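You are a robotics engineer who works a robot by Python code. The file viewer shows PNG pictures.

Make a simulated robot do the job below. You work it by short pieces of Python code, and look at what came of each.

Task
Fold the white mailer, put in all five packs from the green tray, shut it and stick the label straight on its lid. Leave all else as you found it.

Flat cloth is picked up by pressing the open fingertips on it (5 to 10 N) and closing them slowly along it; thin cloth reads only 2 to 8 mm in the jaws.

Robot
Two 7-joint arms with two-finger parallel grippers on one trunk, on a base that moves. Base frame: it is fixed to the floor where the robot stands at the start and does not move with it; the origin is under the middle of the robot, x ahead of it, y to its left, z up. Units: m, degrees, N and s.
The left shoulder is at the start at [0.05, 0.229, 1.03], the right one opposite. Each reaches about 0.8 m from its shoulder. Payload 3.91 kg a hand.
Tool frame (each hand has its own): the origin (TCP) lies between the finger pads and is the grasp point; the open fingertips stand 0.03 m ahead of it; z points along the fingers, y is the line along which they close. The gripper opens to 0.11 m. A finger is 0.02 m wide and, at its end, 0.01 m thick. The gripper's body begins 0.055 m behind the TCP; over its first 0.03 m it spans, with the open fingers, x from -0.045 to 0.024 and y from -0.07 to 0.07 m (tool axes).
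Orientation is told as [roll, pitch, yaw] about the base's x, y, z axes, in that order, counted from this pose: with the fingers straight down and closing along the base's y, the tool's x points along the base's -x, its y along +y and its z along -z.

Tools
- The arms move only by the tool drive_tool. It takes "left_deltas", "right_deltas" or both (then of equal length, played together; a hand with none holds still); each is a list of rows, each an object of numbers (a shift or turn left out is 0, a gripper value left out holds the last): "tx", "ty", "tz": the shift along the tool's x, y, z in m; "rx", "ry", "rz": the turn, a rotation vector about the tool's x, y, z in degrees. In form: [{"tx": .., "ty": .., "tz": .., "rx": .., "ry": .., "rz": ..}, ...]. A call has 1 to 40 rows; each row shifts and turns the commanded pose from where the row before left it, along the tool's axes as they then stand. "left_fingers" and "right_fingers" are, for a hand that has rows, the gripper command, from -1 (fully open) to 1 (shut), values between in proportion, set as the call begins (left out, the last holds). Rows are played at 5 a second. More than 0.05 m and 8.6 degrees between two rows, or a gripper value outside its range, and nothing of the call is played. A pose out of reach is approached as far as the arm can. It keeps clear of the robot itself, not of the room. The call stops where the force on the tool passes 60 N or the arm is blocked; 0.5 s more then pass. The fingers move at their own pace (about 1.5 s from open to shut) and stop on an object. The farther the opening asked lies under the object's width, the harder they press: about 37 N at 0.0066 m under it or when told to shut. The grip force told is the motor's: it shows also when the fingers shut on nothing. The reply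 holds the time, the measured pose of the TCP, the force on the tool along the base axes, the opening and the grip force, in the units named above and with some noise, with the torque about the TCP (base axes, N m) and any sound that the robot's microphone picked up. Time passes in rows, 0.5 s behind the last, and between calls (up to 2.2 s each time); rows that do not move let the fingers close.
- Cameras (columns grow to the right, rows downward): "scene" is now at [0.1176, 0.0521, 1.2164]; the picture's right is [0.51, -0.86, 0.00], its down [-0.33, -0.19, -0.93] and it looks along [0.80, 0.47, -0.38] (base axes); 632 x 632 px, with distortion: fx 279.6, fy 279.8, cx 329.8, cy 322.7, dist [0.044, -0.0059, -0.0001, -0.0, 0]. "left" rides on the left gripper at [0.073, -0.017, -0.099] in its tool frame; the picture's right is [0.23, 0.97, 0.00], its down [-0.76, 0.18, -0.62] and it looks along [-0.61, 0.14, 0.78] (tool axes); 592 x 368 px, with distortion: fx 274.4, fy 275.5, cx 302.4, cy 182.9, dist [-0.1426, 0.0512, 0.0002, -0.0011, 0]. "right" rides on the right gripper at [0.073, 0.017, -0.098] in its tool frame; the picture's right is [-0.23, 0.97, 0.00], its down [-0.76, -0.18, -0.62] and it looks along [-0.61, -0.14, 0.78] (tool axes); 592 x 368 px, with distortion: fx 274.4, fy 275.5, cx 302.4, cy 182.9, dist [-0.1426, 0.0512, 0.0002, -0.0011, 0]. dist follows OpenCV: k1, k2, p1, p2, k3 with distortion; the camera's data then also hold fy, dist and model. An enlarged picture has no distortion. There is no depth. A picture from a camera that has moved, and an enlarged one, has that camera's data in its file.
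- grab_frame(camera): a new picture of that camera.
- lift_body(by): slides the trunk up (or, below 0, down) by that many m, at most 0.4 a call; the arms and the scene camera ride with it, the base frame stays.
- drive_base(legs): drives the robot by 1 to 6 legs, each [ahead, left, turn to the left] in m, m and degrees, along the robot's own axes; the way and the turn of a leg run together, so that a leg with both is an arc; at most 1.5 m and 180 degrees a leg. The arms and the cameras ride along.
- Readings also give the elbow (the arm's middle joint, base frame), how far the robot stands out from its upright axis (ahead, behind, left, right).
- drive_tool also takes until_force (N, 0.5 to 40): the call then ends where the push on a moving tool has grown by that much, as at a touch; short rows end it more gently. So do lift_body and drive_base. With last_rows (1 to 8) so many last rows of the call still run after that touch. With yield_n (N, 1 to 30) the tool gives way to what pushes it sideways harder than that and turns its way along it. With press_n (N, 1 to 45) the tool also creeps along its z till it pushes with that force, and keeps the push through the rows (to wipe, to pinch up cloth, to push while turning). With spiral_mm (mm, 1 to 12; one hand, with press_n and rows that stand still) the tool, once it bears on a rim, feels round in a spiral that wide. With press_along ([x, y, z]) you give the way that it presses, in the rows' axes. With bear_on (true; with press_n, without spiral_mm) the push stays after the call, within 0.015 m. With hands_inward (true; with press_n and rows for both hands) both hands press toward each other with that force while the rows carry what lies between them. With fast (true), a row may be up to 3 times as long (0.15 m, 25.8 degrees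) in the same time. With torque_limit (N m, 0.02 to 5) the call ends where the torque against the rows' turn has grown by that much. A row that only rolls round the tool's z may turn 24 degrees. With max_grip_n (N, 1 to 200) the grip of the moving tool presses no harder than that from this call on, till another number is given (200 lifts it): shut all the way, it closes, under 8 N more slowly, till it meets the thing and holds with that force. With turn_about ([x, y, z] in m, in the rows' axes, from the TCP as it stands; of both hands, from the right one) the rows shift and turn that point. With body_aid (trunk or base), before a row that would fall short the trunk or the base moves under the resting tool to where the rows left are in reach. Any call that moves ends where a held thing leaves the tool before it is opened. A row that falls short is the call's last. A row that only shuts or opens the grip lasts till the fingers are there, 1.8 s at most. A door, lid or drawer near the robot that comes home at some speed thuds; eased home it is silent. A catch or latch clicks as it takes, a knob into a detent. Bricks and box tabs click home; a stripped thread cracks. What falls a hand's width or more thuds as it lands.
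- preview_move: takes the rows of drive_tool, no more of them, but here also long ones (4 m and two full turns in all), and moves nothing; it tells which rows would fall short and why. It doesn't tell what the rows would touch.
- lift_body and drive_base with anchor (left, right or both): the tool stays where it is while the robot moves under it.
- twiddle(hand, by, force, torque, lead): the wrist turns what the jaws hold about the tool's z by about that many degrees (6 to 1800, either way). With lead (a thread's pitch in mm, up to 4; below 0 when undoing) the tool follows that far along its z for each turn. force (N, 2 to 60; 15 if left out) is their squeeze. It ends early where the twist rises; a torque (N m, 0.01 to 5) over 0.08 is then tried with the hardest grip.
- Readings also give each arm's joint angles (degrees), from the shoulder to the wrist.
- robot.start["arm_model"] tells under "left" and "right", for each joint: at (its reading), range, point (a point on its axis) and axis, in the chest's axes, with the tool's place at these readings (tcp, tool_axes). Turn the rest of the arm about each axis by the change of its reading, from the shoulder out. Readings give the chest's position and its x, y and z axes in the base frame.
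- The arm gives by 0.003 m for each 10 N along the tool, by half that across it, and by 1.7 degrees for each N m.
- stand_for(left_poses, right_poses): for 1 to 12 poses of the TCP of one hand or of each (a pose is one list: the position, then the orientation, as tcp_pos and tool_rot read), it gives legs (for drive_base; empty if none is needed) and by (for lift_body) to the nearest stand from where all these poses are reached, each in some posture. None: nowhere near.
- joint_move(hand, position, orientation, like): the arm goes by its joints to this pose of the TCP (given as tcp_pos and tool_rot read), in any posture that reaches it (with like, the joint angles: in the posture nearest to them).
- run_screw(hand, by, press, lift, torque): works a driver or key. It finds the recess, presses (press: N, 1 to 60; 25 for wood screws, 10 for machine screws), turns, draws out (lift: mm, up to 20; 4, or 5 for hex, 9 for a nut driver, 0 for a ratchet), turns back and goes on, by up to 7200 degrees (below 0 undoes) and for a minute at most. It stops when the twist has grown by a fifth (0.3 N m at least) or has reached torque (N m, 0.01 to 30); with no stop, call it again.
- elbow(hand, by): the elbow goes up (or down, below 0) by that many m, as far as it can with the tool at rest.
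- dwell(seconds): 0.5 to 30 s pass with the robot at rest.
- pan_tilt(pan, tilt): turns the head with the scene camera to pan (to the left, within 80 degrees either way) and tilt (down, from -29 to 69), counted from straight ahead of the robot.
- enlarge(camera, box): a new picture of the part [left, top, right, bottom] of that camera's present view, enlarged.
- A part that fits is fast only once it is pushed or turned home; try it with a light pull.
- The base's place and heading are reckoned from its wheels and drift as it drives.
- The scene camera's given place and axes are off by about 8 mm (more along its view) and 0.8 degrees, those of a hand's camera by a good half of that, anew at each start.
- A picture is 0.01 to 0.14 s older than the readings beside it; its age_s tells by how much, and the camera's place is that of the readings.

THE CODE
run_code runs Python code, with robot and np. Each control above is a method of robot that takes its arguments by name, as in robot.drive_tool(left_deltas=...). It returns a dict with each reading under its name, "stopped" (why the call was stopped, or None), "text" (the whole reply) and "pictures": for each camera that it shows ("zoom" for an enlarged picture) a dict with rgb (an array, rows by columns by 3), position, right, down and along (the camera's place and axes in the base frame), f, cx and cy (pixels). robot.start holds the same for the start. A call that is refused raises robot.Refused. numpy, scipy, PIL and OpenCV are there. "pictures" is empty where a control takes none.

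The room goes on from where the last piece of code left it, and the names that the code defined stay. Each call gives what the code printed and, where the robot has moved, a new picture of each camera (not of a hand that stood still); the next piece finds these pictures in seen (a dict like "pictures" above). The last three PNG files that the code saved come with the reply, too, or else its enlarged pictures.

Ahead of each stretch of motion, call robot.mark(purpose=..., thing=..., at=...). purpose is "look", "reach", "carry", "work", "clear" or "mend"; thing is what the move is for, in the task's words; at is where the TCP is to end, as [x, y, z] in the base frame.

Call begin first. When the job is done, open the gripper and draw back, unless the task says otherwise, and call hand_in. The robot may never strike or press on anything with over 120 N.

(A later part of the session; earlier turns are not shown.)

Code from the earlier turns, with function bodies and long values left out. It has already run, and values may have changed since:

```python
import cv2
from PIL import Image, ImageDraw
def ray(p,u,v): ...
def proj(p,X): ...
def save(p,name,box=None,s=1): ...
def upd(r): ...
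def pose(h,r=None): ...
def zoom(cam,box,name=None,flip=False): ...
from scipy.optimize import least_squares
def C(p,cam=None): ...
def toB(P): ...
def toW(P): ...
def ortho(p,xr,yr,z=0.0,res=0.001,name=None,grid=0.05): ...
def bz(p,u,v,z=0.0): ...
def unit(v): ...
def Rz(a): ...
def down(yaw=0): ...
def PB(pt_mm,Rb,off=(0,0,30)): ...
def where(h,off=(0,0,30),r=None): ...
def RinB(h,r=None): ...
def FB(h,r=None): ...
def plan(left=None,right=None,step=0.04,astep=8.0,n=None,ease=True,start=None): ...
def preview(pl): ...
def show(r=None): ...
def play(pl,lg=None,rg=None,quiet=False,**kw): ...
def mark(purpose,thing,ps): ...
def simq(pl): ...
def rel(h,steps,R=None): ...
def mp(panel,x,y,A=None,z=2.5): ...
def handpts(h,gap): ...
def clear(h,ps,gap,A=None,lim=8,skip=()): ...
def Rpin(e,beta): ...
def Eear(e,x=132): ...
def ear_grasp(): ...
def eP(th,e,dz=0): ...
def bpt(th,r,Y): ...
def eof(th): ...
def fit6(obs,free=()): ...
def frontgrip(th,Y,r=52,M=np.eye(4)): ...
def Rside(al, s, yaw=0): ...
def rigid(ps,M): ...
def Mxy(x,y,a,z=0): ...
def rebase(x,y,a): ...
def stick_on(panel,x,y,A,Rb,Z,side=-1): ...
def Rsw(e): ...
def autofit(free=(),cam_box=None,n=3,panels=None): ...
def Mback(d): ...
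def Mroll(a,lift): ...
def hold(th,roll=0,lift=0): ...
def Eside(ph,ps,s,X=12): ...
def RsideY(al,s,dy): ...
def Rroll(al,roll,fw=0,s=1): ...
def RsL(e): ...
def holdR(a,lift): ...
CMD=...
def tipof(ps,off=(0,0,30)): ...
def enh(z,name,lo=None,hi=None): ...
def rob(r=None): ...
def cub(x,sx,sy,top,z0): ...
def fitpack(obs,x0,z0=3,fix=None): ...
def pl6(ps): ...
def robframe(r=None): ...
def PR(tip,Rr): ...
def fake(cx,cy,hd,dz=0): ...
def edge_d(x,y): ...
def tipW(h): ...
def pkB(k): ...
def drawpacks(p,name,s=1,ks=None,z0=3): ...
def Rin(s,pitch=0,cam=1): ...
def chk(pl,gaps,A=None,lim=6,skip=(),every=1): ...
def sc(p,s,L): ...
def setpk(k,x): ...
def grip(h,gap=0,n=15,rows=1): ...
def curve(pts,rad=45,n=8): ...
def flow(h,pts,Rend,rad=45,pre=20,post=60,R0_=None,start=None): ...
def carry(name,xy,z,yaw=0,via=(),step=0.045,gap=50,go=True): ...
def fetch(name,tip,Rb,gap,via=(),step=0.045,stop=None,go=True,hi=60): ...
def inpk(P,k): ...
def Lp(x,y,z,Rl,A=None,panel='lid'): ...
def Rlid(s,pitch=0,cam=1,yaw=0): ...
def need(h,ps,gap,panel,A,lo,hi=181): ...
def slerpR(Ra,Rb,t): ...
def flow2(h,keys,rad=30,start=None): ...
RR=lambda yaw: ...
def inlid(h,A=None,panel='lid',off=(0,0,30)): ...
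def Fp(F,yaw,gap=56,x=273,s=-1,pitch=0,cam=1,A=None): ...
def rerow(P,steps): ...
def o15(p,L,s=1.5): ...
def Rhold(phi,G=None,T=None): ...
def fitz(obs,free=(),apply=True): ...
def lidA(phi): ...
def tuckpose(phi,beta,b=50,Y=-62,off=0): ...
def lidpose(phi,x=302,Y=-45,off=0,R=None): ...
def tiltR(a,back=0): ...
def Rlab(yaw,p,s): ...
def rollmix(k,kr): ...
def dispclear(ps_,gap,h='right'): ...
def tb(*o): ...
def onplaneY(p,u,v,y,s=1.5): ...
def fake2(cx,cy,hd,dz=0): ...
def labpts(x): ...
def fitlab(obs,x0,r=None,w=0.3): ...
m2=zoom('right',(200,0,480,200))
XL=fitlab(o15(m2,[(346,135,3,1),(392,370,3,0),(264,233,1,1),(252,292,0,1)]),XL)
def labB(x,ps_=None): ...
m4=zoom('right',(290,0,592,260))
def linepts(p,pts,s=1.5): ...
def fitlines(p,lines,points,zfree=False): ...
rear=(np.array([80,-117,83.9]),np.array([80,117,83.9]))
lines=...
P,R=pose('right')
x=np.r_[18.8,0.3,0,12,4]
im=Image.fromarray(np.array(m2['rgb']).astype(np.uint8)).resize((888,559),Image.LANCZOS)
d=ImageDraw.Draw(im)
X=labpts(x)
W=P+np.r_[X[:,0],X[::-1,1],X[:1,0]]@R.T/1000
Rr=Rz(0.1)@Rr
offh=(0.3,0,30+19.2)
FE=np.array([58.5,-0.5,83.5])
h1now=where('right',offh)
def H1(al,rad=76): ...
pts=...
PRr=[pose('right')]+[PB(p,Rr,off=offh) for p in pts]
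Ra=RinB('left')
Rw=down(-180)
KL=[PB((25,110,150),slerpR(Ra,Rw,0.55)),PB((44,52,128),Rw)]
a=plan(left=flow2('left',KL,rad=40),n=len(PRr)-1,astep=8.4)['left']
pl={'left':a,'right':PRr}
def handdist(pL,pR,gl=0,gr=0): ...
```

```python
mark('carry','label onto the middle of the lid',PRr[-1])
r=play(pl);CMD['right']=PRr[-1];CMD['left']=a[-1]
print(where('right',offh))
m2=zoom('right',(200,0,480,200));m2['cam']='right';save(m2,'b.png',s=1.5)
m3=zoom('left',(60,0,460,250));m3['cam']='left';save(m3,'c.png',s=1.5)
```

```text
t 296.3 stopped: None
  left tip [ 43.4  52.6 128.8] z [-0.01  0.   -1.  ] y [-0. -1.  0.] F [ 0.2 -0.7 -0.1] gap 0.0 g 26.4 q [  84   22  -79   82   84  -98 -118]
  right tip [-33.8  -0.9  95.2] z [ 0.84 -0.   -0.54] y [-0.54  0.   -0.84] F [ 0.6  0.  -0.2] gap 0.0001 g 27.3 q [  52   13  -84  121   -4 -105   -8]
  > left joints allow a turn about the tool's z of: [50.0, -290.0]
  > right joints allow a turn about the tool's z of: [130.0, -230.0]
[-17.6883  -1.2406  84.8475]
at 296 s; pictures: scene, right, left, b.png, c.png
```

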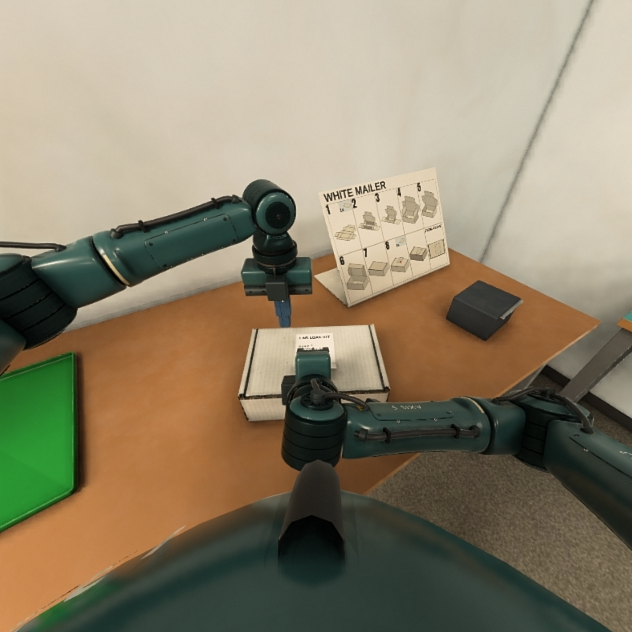

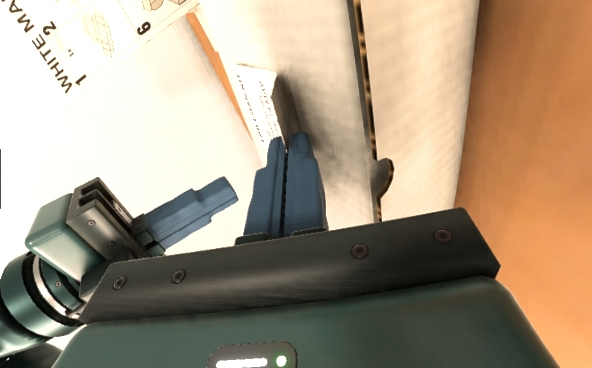

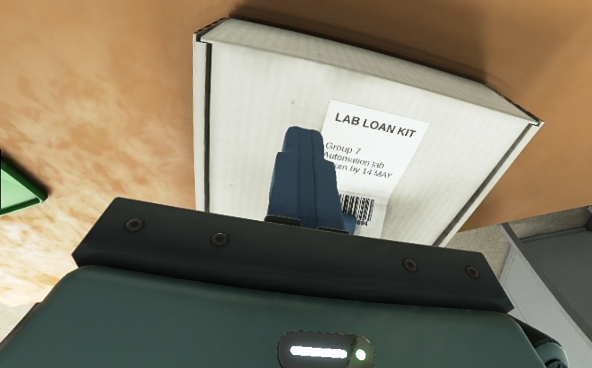

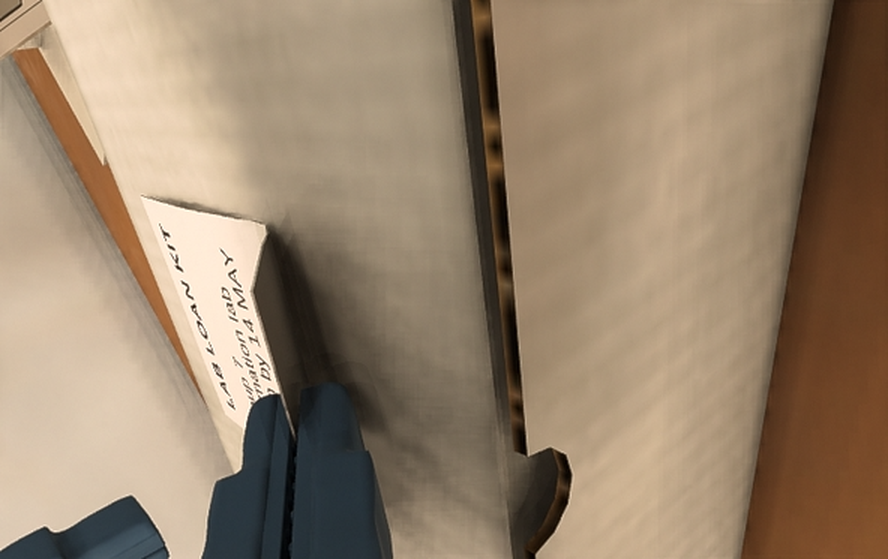

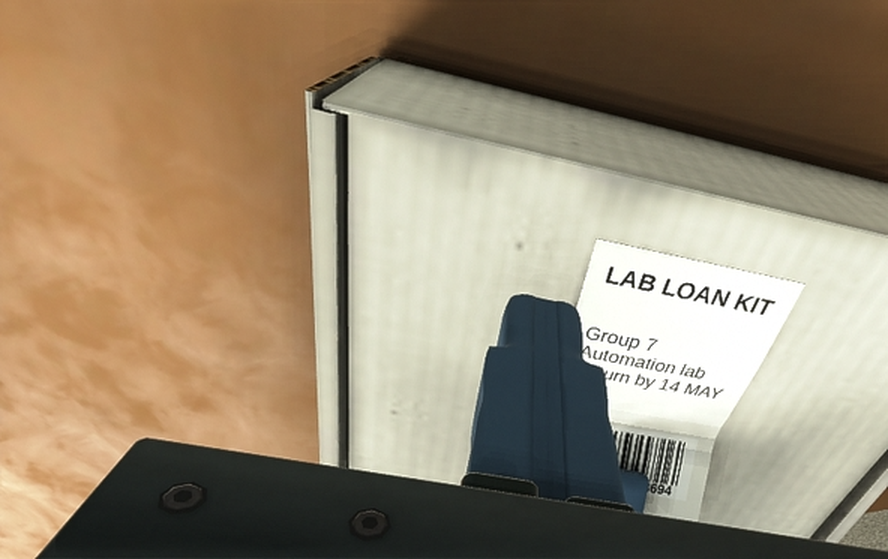

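```python
m3=zoom('left',(185,20,555,250));m3['cam']='left'
ortho(C(m3),(-0.09,0.10),(-0.14,0.14),z=0.083,res=0.0003,name='a.png',grid=0.02)
```

```text
at 296 s; pictures: a.png
```

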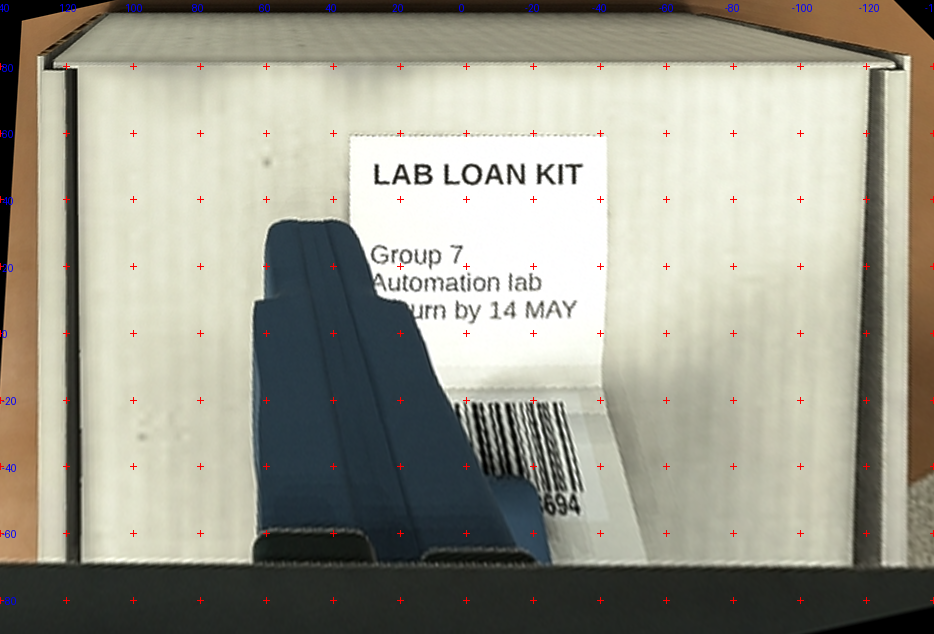

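```python
tgt=PB((40,-3,83),Rw)
mark('work','label: press it onto the lid',tgt)
r=play(plan(left=flow2('left',[PB((41,0,112),Rw),PB((40,-3,92),Rw)],rad=25),step=0.02))
r=upd(robot.drive_tool(left_deltas=rel('left',[(0,0,-4)]*4+[(0,0,-2)]*2),until_force=8));show()
```

```text
t 297.6 stopped: None
  left tip [41.4 -2.2 89.6] z [ 0.  0. -1.] y [-0. -1. -0.] F [-0.1 -0.  -0.4] gap 0.0 g 26.5 q [  81   13  -81   77   80  -95 -114]
  right tip [-33.8  -0.8  95.3] z [ 0.84 -0.   -0.54] y [-0.54  0.   -0.84] F [-0.5 -0.2  0. ] gap 0.0001 g 27.0 q [  52   13  -84  121   -4 -105   -8]
  > left joints allow a turn about the tool's z of: [50.0, -290.0]
t 298.9 stopped: stopped in row 4 (left hand): the force on the tool changed by as much as was asked; the commanded pose now lies on the row's line, as far along as the tool got
  left tip [41.1 -3.7 85.7] z [ 0.  0. -1.] y [-0. -1. -0.] F [-0.3 -0.7 -0.3] gap 0.0 g 27.2 q [  80   13  -81   76   79  -94 -115]
  right tip [-33.7  -0.8  95.3] z [ 0.84 -0.   -0.54] y [-0.54  0.   -0.84] F [ 0.5 -0.3  0.9] gap 0.0001 g 27.8 q [  52   13  -84  121   -4 -105   -9]
  > left joints allow a turn about the tool's z of: [50.0, -290.0]
  > stopped in row 4 (left hand): the force on the tool changed by as much as was asked; the commanded pose now lies on the row's line, as far along as the tool got
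at 299 s; pictures: scene, left
```

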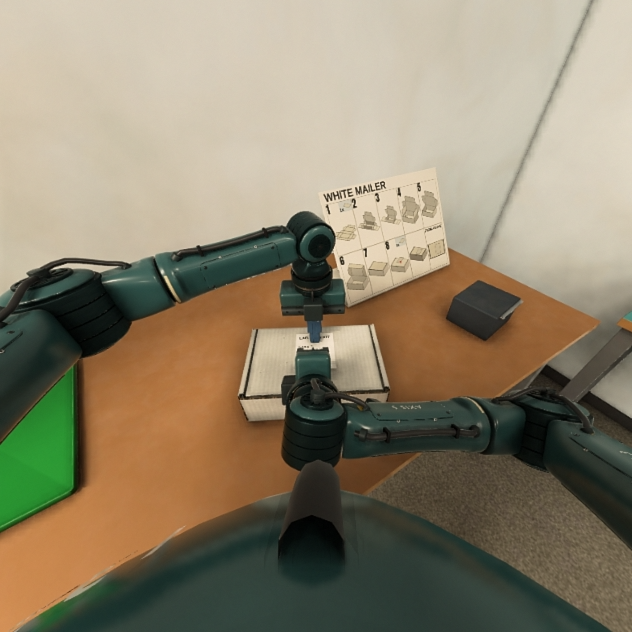

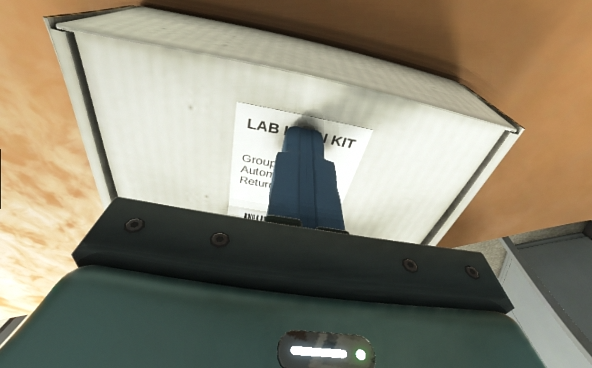

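```python
r=upd(robot.drive_tool(left_deltas=[{}]*4,press_n=9,bear_on=True));show()
t=where('right');Rr=RinB('right');zt_=Rr[:,2];up=-Rr[:,1]
P1=[pose('right'),PB(t+up*3,Rr),PB(t+up*4-zt_*5,Rr),PB(t+up*4-zt_*15,Rr),PB(t+up*4-zt_*28,Rr)]
rest=PB((-50,-215,160),Rlab(18,28,-1))
a=plan(right=flow2('right',[PB(t+up*4-zt_*36+[0,-25,14],Rr),rest],rad=25,start=P1[-1]),start={'right':P1[-1]},step=0.04)['right']
pl={'right':P1+a[1:]}
print([handdist(pose('left'),p,0,12) for p in pl['right']]);chk(pl,{'right':12},lim=5);preview(pl)
```

```text
t 299.8 stopped: None
  left tip [40.9 -3.8 85.6] z [ 0.01  0.   -1.  ] y [ 0. -1.  0.] F [-1.3  1.2  9.1] gap 0.0 g 26.3 q [  80   13  -81   77   79  -94 -115]
  right tip [-33.8  -0.9  95.1] z [ 0.84 -0.   -0.54] y [-0.54  0.   -0.84] F [-0.1  0.6 -0.9] gap 0.0001 g 27.9 q [  52   13  -84  121   -4 -105   -9]
  > left joints allow a turn about the tool's z of: [50.0, -290.0]
[56, 54, 57, 59, 60, 56, 54, 69, 77, 98, 127, 144]
right 0 [-33.8  -0.9  95.1] {'f+/lid': 2}
right 1 [-32.2  -0.9  97.6] {'f+/lid': 4}
preview 11 rows: right hand would fall short: row 8, 9, 10, 11 (row 8: joint 4 at its end (1 is at the shoulder); short by 0.018 m and 2.0 degrees; the last pose is in reach with the trunk moved by 0.05 m; with body_aid the robot looks for a place from which the rows are in reach)
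at 300 s; pictures: scene
```

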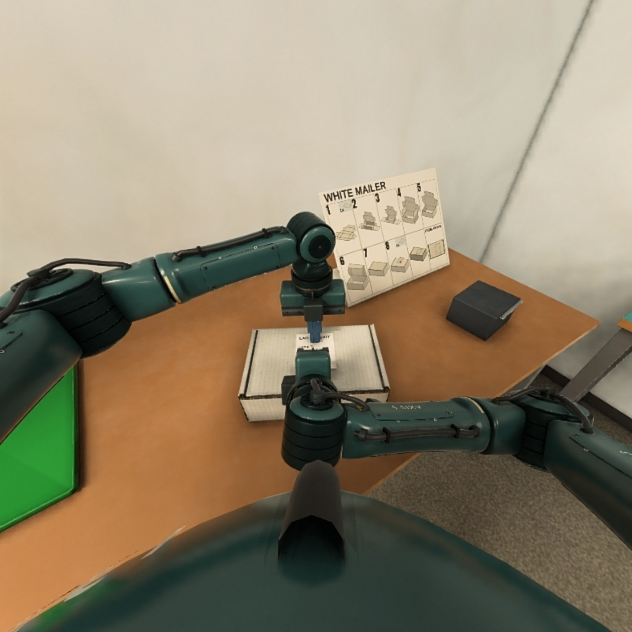

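```python
rest=PB((15,-225,150),Rlab(15,24,-1))
a=plan(right=flow2('right',[PB(t+up*4-zt_*31+[0,-30,10],Rr),PB((-28,-125,140),Rlab(6,28,-1)),rest],rad=[20,40],start=P1[-1]),start={'right':P1[-1]},step=0.04)['right']
pl={'right':P1+a[1:]}
print([handdist(pose('left'),p,0,12) for p in pl['right']]);chk(pl,{'right':12},lim=8);tx=preview(pl)
if 'every row' in tx:
    mark('clear','label: let go of its end',rest)
    r=play(pl,rg=12,max_grip_n=200);CMD['right']=rest
    m1=zoom('scene',(235,290,395,420));m1['cam']='scene';save(m1,'a.png',s=1.5)
```

```text
[56, 54, 57, 59, 60, 57, 49, 55, 54, 70, 95, 123, 140]
right 0 [-33.8  -0.9  95.1] {'f+/lid': 2}
right 1 [-32.2  -0.9  97.6] {'f+/lid': 4}
preview 12 rows: every row is in reach
t 302.8 stopped: None
  left tip [40.9 -3.9 85.5] z [ 0.01 -0.   -1.  ] y [ 0. -1.  0.] F [0.1 1.1 8.9] gap 0.0 g 26.7 q [  80   13  -81   77   79  -94 -115]
  right tip [  13.7 -226.1  151.4] z [ 0.88  0.23 -0.41] y [-0.39 -0.1  -0.91] F [-0.4  1.4 -0.1] gap 0.0122 g 0.1 q [ 54  71 -72 134  10 -47 -18]
  > right joints allow a turn about the tool's z of: [280.0, -190.0]
at 303 s; pictures: scene, right, a.png
```

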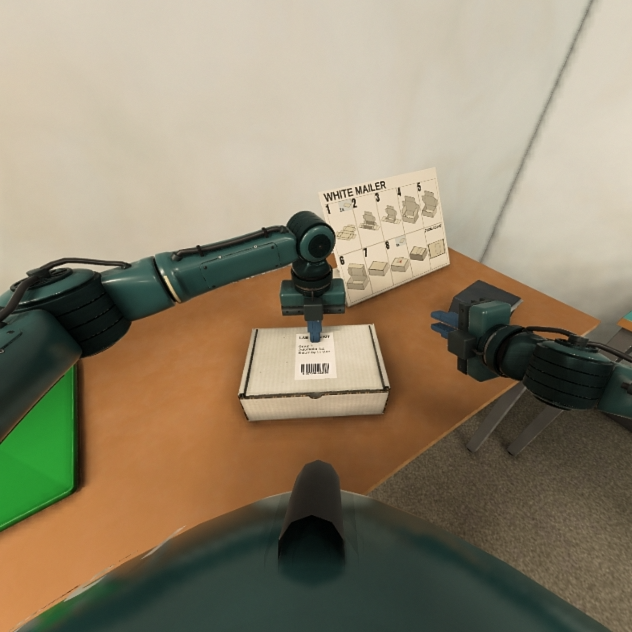

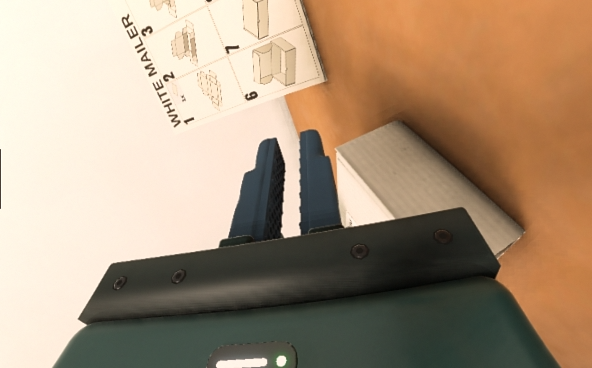

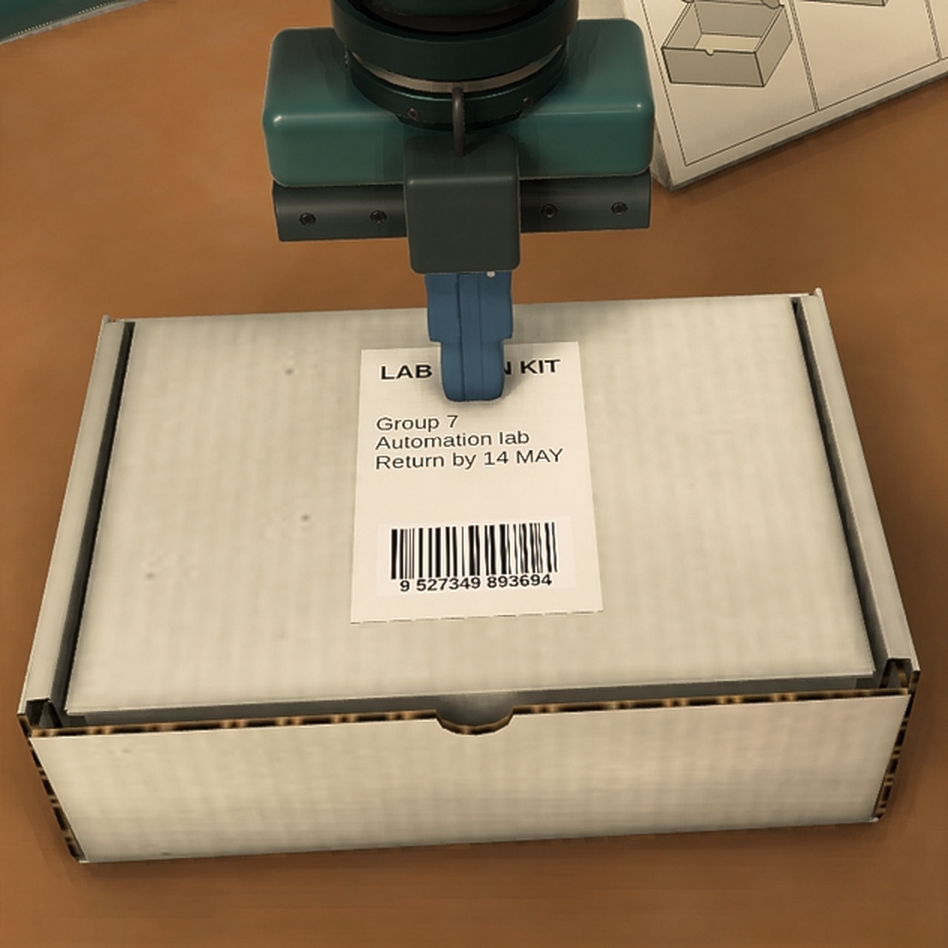

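```python
mark('work','label: rub it down',PB((-44,-3,83),Rw))
r=upd(robot.drive_tool(left_deltas=rel('left',[(-8,0,-0.25)]*5),press_n=9));show()
m5=zoom('scene',(235,290,395,420));m5['cam']='scene';save(m5,'a.png',s=1.5)
```

```text
t 304.3 stopped: None
  left tip [ 2.4 -4.  84.8] z [ 0.01 -0.   -1.  ] y [ 0. -1.  0.] F [ 3.2 -0.1  9.8] gap 0.0 g 26.4 q [  79   16  -81   88   78  -95 -107]
  right tip [  13.5 -225.6  151.6] z [ 0.88  0.23 -0.41] y [-0.4  -0.1  -0.91] F [ 0.5  0.  -0.6] gap 0.0122 g 0.1 q [ 54  71 -72 134  10 -47 -18]
  > left joints allow a turn about the tool's z of: [60.0, -280.0]
at 304 s; pictures: scene, left, a.png
```

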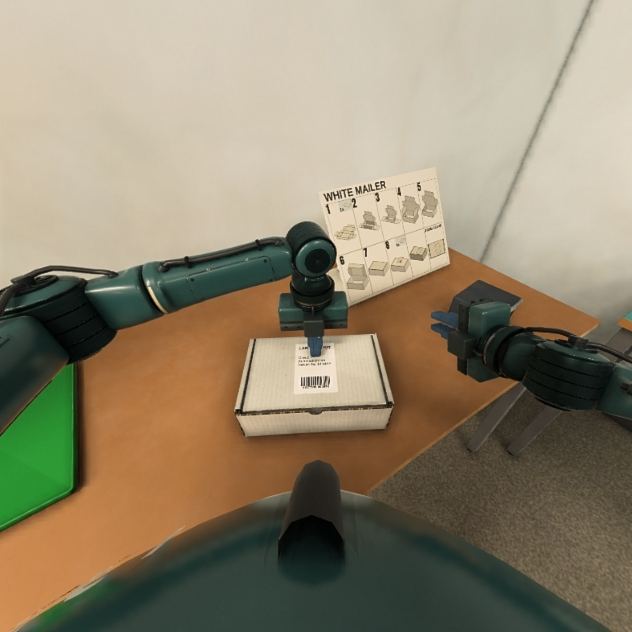

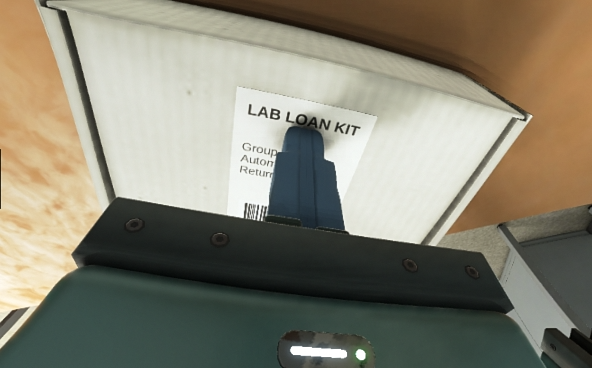

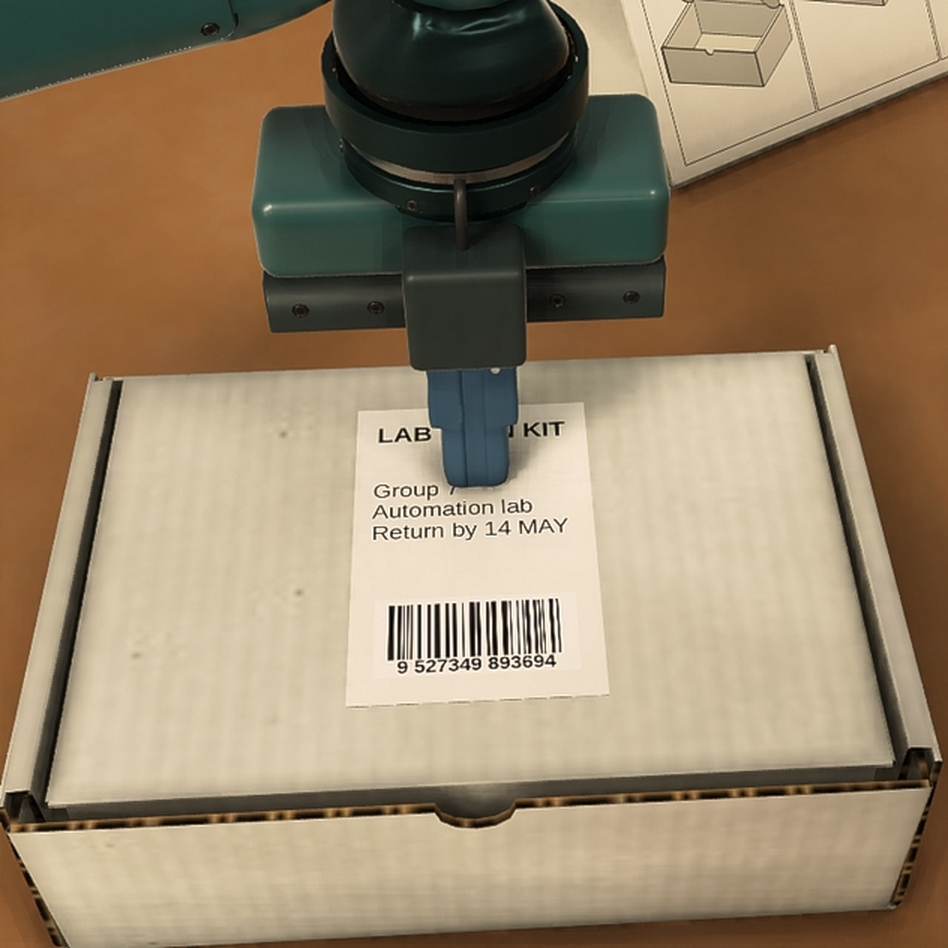

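```python
fitz(o15(m5,[(47,805,'lid',321,117.5,0),(892,764,'lid',321,-117.5,0),(123,380,'lid',163,117.5,0),(806,353,'lid',163,-117.5,0)]))
LC=np.array([bz(m5,(u+.5)/1.5-.5,(v+.5)/1.5-.5,zz) for u,v,zz in[(358,410,.0835),(583,403,.0835),(608,695,.0795),(346,707,.0795)]])*1000;print(LC.round(1))
c=LC.mean(0);t=where('left');print(c,t)
def hop(dx,dy,name):
    mark('work','label: press its '+name+' part down',PB(where('left')+[dx,dy,0],Rw))
    upd(robot.drive_tool(left_deltas=rel('left',[(0,0,7),(dx*0.15,dy*0.15,5),(dx*0.7,dy*0.7,0),(dx*0.15,dy*0.15,-4),(0,0,-4.5)])))
    print(where('left').round(1),FB('left').round(1))
    r=upd(robot.drive_tool(left_deltas=[{}]*6,press_n=10));show()
hop(c[0]+1-t[0],c[1]-t[1],'middle')
m5=zoom('scene',(230,305,400,440));m5['cam']='scene';save(m5,'a.png',s=1.5)
```

```text
shift [-30.24   0.29   0.  ] {} res mm [-0.2 -0.2  0.5 -0.1  0.2 -0.  -0.5  0.4]
[[ 60.   36.8  83.5]
 [ 59.2 -39.   83.5]
 [-53.7 -39.1  79.5]
 [-53.7  36.5  79.5]]
[ 2.9467 -1.2026 81.5   ] [32.6373 -4.2753 84.8024]
[ 4.5  0.3 84.4] [-0.5 -0.  -0.3]
t 306.9 stopped: None
  left tip [ 4.6  0.4 84. ] z [ 0.01  0.   -1.  ] y [ 0. -1.  0.] F [-0.7  1.4 10.2] gap 0.0 g 26.8 q [  78   18  -80   95   79  -96 -102]
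  right tip [  43.4 -225.8  151.7] z [ 0.88  0.23 -0.41] y [-0.39 -0.1  -0.91] F [-0.   0.2  0.2] gap 0.0122 g 0.1 q [ 54  71 -72 134  10 -47 -18]
  > left joints allow a turn about the tool's z of: [70.0, -280.0]
at 307 s; pictures: scene, left, a.png
```

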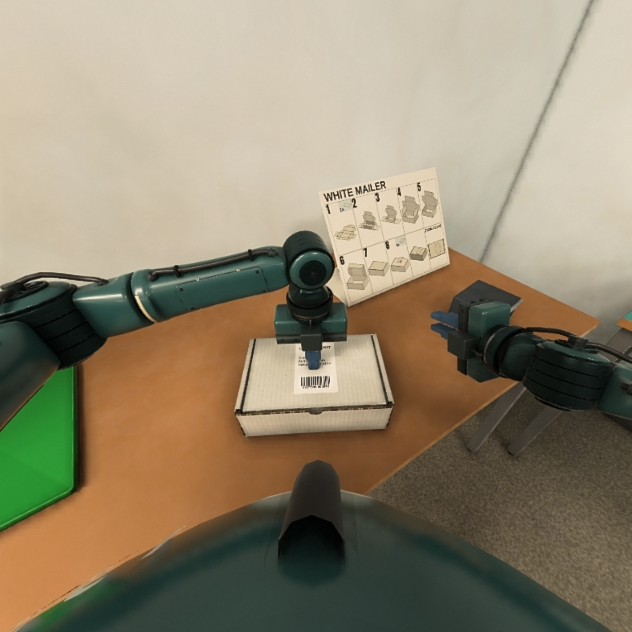

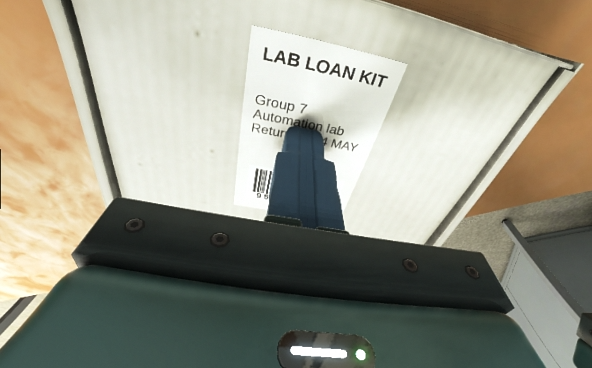

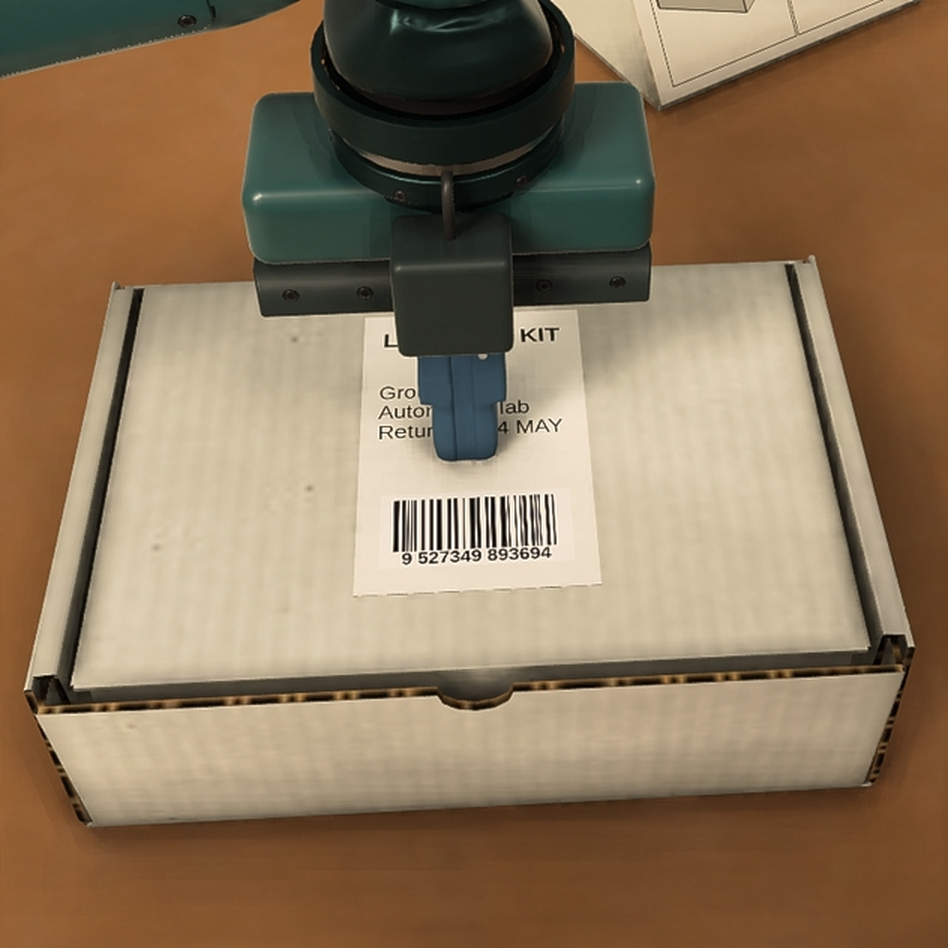

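```python
hop(-40,-1,'front')
m6=zoom('left',(200,0,440,200));m6['cam']='left';enh(m6,'a.png')
```

```text
[-38.1  -1.3  84.1] [-0.4  0.5  1.6]
t 309.7 stopped: None
  left tip [-37.9  -1.2  84. ] z [ 0.  0. -1.] y [ 0. -1.  0.] F [-3.3  1.7  8.4] gap 0.0 g 26.4 q [ 77  20 -81 103  79 -98 -95]
  right tip [  43.4 -225.8  151.6] z [ 0.88  0.23 -0.41] y [-0.39 -0.1  -0.91] F [-0.9 -0.5  0.3] gap 0.0122 g 0.0 q [ 54  71 -72 134  10 -47 -18]
  > left joints allow a turn about the tool's z of: [70.0, -270.0]
at 310 s; pictures: scene, left, a.png
```

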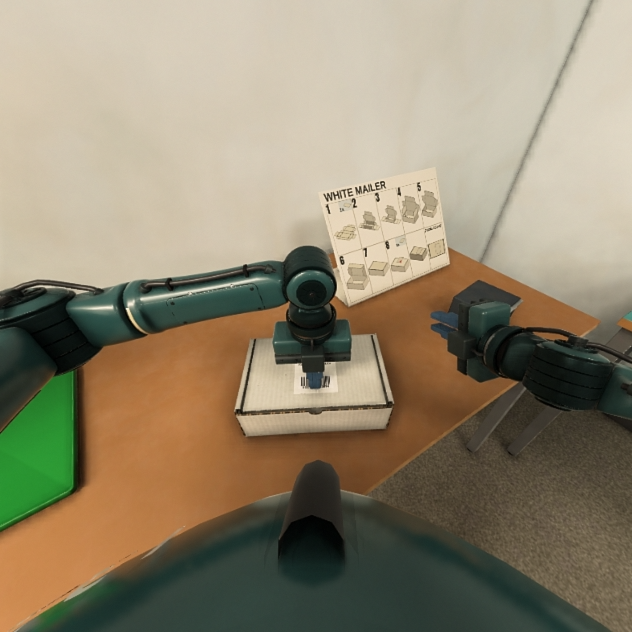

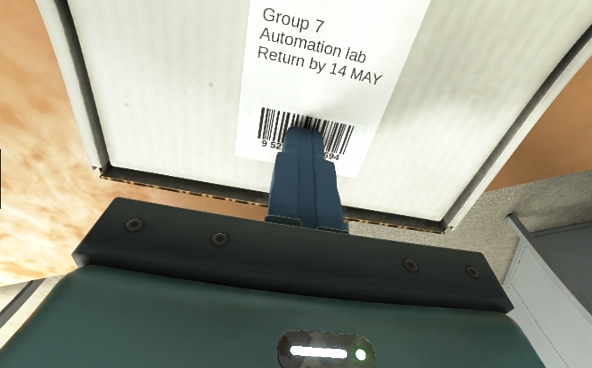

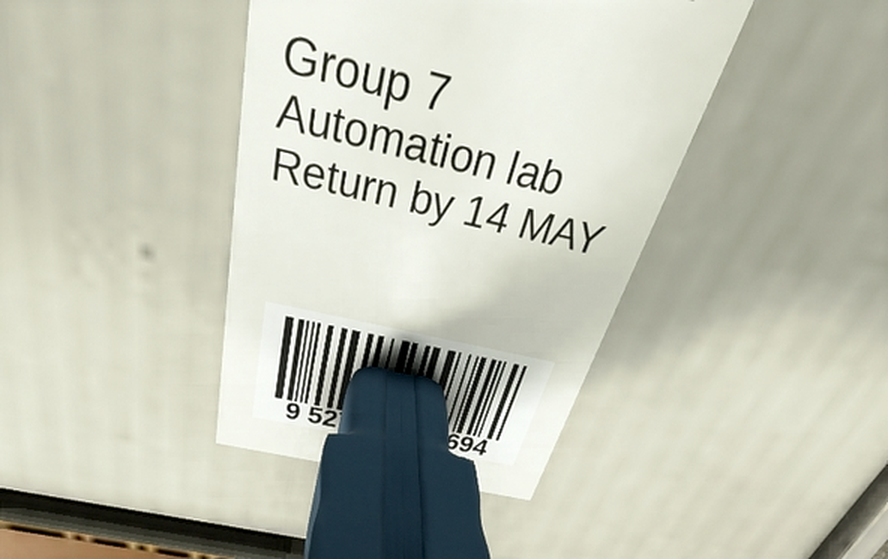

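```python
t=where('left');end=PB((-10,215,175),down(-170))
a=plan(left=flow2('left',[PB(t+[0,0,55],Rw),end],rad=40),step=0.04)['left']
a=[a[0],PB(t+[0,0,12],Rw)]+a[1:] if tipof(a[1])[2]>t[2]+14 else a
mark('clear','white mailer, shut and labelled',end)
r=play({'left':a,'right':[pose('right')]*len(a)},lg=110,rg=110,max_grip_n=200)
m7=zoom('scene',(225,305,405,445));m7['cam']='scene';save(m7,'a.png',s=1.5)
ortho(C(m7),(-0.10,0.10),(-0.145,0.145),z=0.082,res=0.0003,name='b.png',grid=0.02)
```

```text
t 312.0 stopped: None
  left tip [ -7.4 214.4 169.5] z [-0. -0. -1.] y [ 0.17 -0.99  0.  ] F [-0.6  0.1  0.4] gap 0.1101 g 0.0 q [  86   55  -73  112   93 -103 -110]
  right tip [  44.3 -226.3  151.4] z [ 0.88  0.23 -0.41] y [-0.39 -0.1  -0.91] F [ 0.2  0.6 -0.5] gap 0.1096 g 0.1 q [ 54  71 -72 135  10 -47 -18]
  > left joints allow a turn about the tool's z of: [60.0, -280.0]
  > right joints allow a turn about the tool's z of: [280.0, -190.0]
at 312 s; pictures: scene, right, left, a.png, b.png
```

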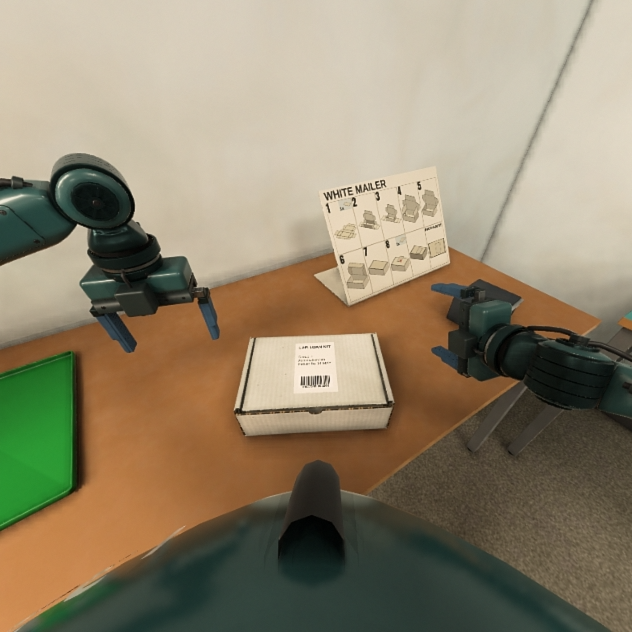

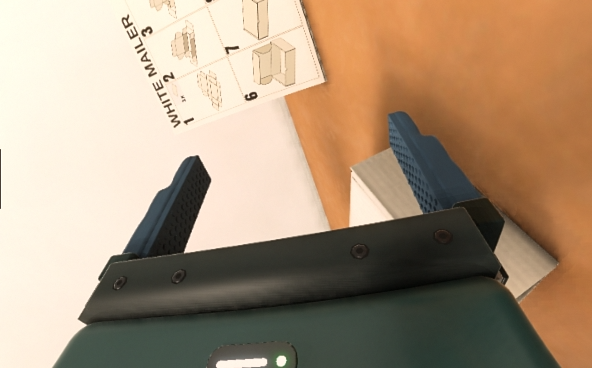

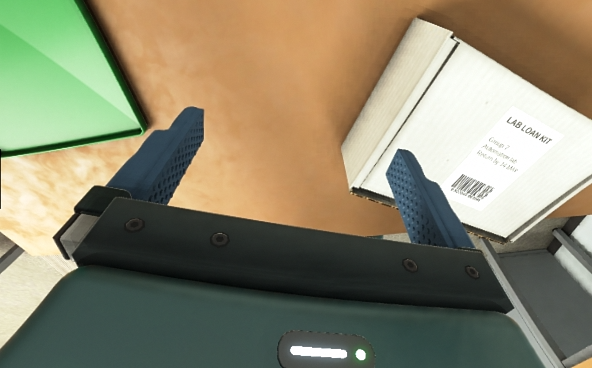

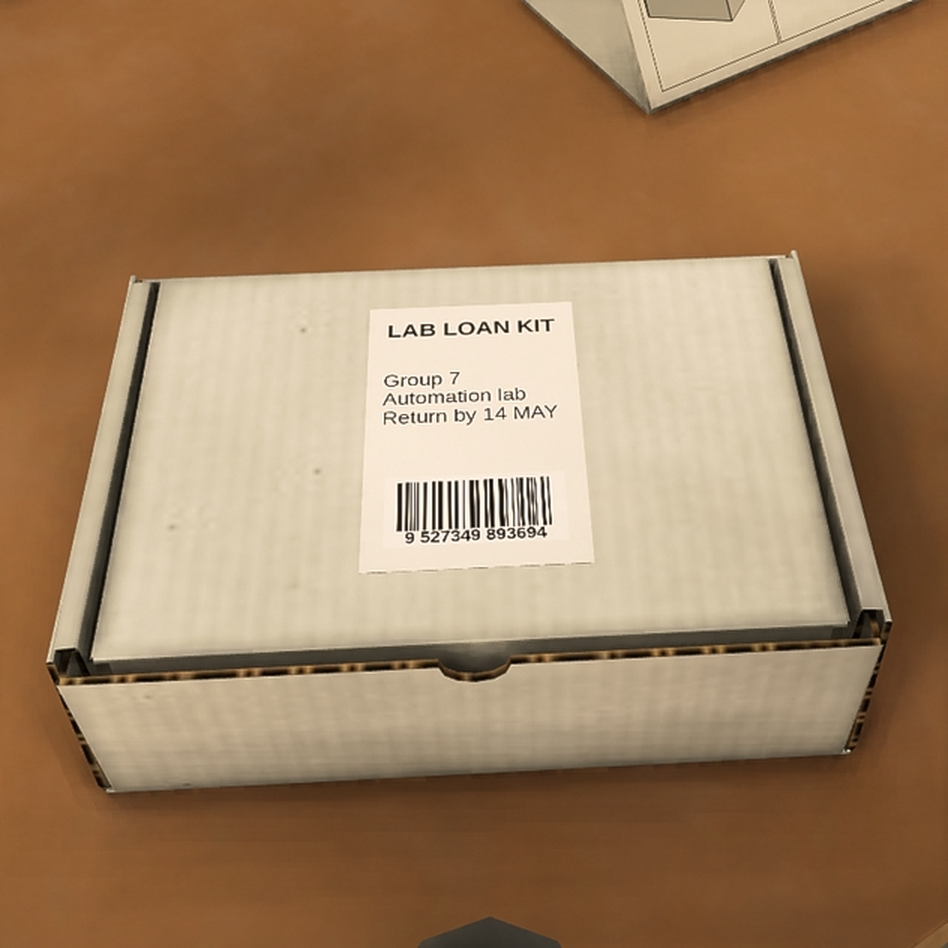

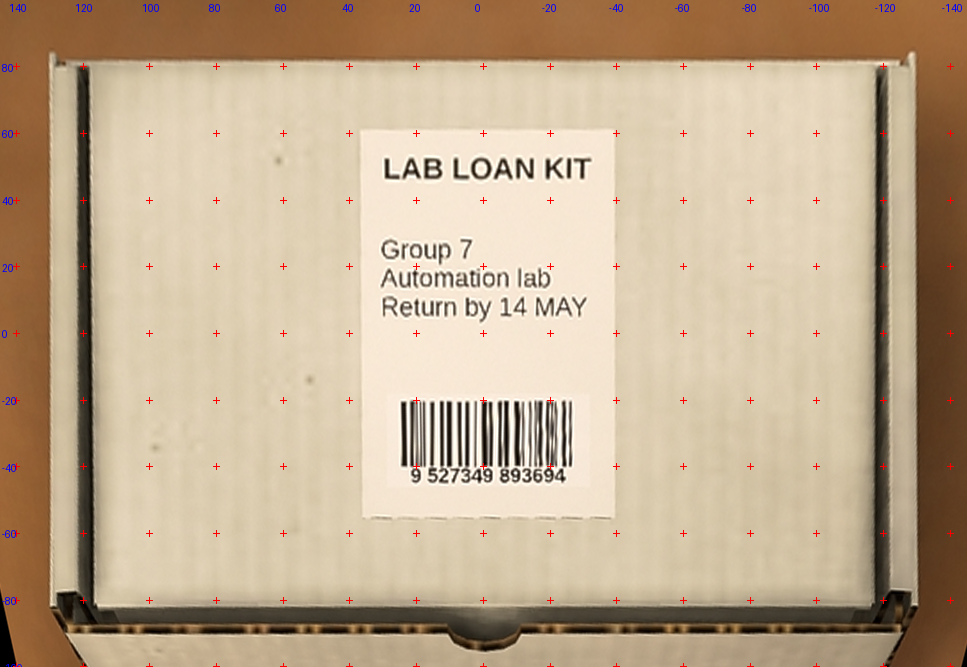

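```python
r=upd(robot.dwell(seconds=4));show()
m8=zoom('scene',(225,305,405,445));m8['cam']='scene'
a,b=np.array(m7['rgb']).astype(float),np.array(m8['rgb']).astype(float)
print('picture change',np.abs(cv2.GaussianBlur(a,(7,7),2)-cv2.GaussianBlur(b,(7,7),2)).max())
zoom('scene',(365,200,465,290),'a.png');z=zoom('left',(330,0,592,260),'b.png')
```

```text
t 316.0 stopped: None
  left tip [ -7.9 214.7 169.1] z [-0. -0. -1.] y [ 0.17 -0.98  0.  ] F [-1.1 -0.7  0.9] gap 0.1101 g 0.1 q [  86   55  -73  112   92 -103 -110]
  right tip [  44.2 -226.2  151.2] z [ 0.88  0.23 -0.41] y [-0.39 -0.1  -0.91] F [-1.   0.9  0. ] gap 0.1096 g 0.0 q [ 54  71 -72 135  10 -47 -18]
picture change 24.924744689191726
at 316 s; pictures: scene, a.png, b.png
```

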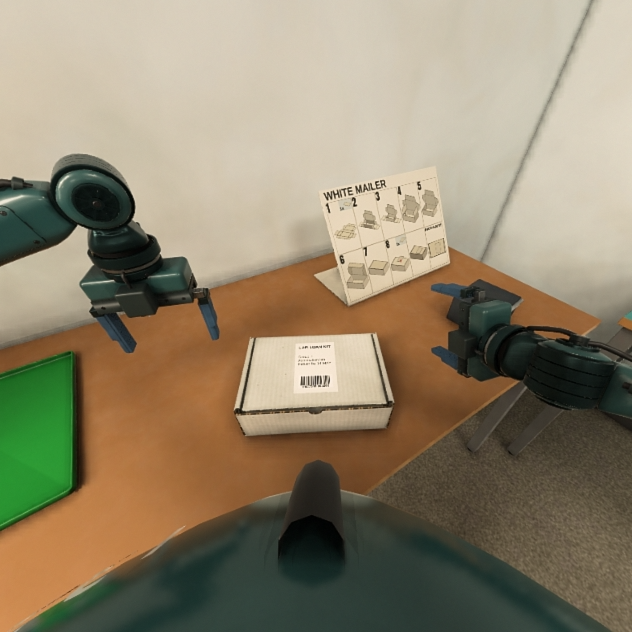

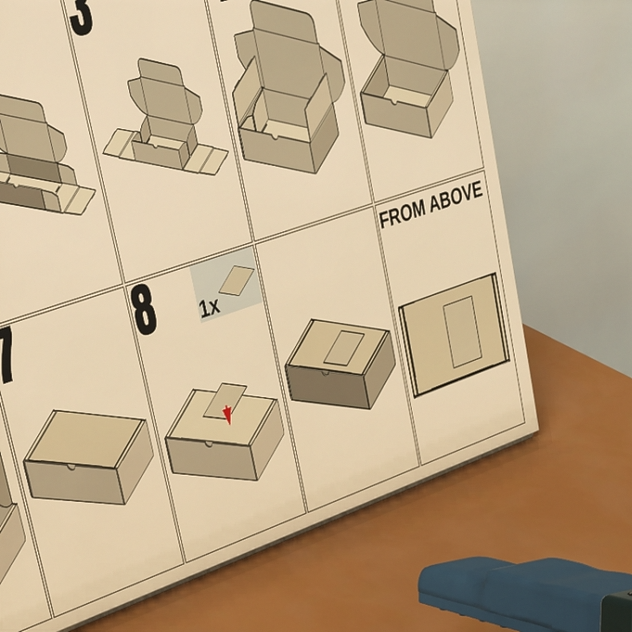

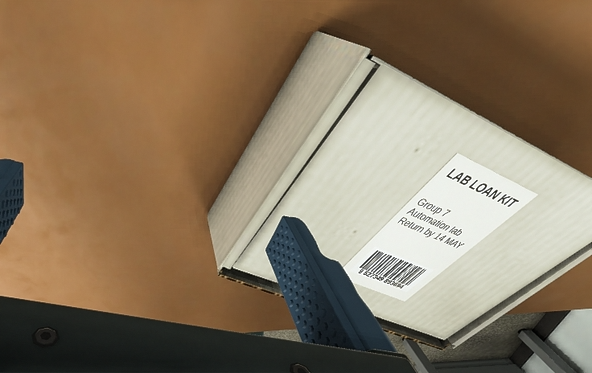

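```python
s1=zoom('scene',(420,228,454,266));save(s1,'a.png',s=1.5)
s2=zoom('scene',(385,235,430,280));save(s2,'b.png',s=1.5)
for k,v in list(globals().items()):
    if isinstance(v,dict) and 'rgb' in v and v['f']>600:
        W=np.array([0.93,0.22,0.87]);c=(W-np.array(v['position']))@np.array(v['along']);uv=proj(v,W)[0]
        if c>0 and -100<uv[0]<732 and -100<uv[1]<732: print(k,v.get('cam'),np.round(v['position'],2),round(v['f']),uv.round())
```

```text
zb scene [0.12 0.05 1.22] 1020 [ 48. 102.]
z1 None [0.29 0.48 1.18] 1154 [378. 434.]
z2 None [0.47 0.6  1.13] 629 [133. 115.]
h3 scene [0.29 0.6  1.28] 987 [606. -47.]
g1 scene [0.29 0.6  1.28] 774 [557. 103.]
g5 scene [0.29 0.6  1.28] 987 [623. -43.]
k2 right [ 0.58 -0.07  0.94] 643 [396.  85.]
zb2 scene [0.12 0.06 1.22] 1020 [ 60. 103.]
k3 right [ 0.52 -0.09  0.88] 963 [267. 138.]
k4 right [ 0.52 -0.09  0.88] 1012 [168. -96.]
m1 scene [0.29 0.6  1.29] 1109 [641. -46.]
m5 scene [0.29 0.6  1.29] 1044 [622. -90.]
m7 scene [0.29 0.6  1.28] 987 [606. -79.]
m8 scene [0.29 0.6  1.28] 987 [606. -79.]
s2 None [0.29 0.6  1.28] 3949 [179. 381.]
at 316 s; pictures: a.png, b.png
```

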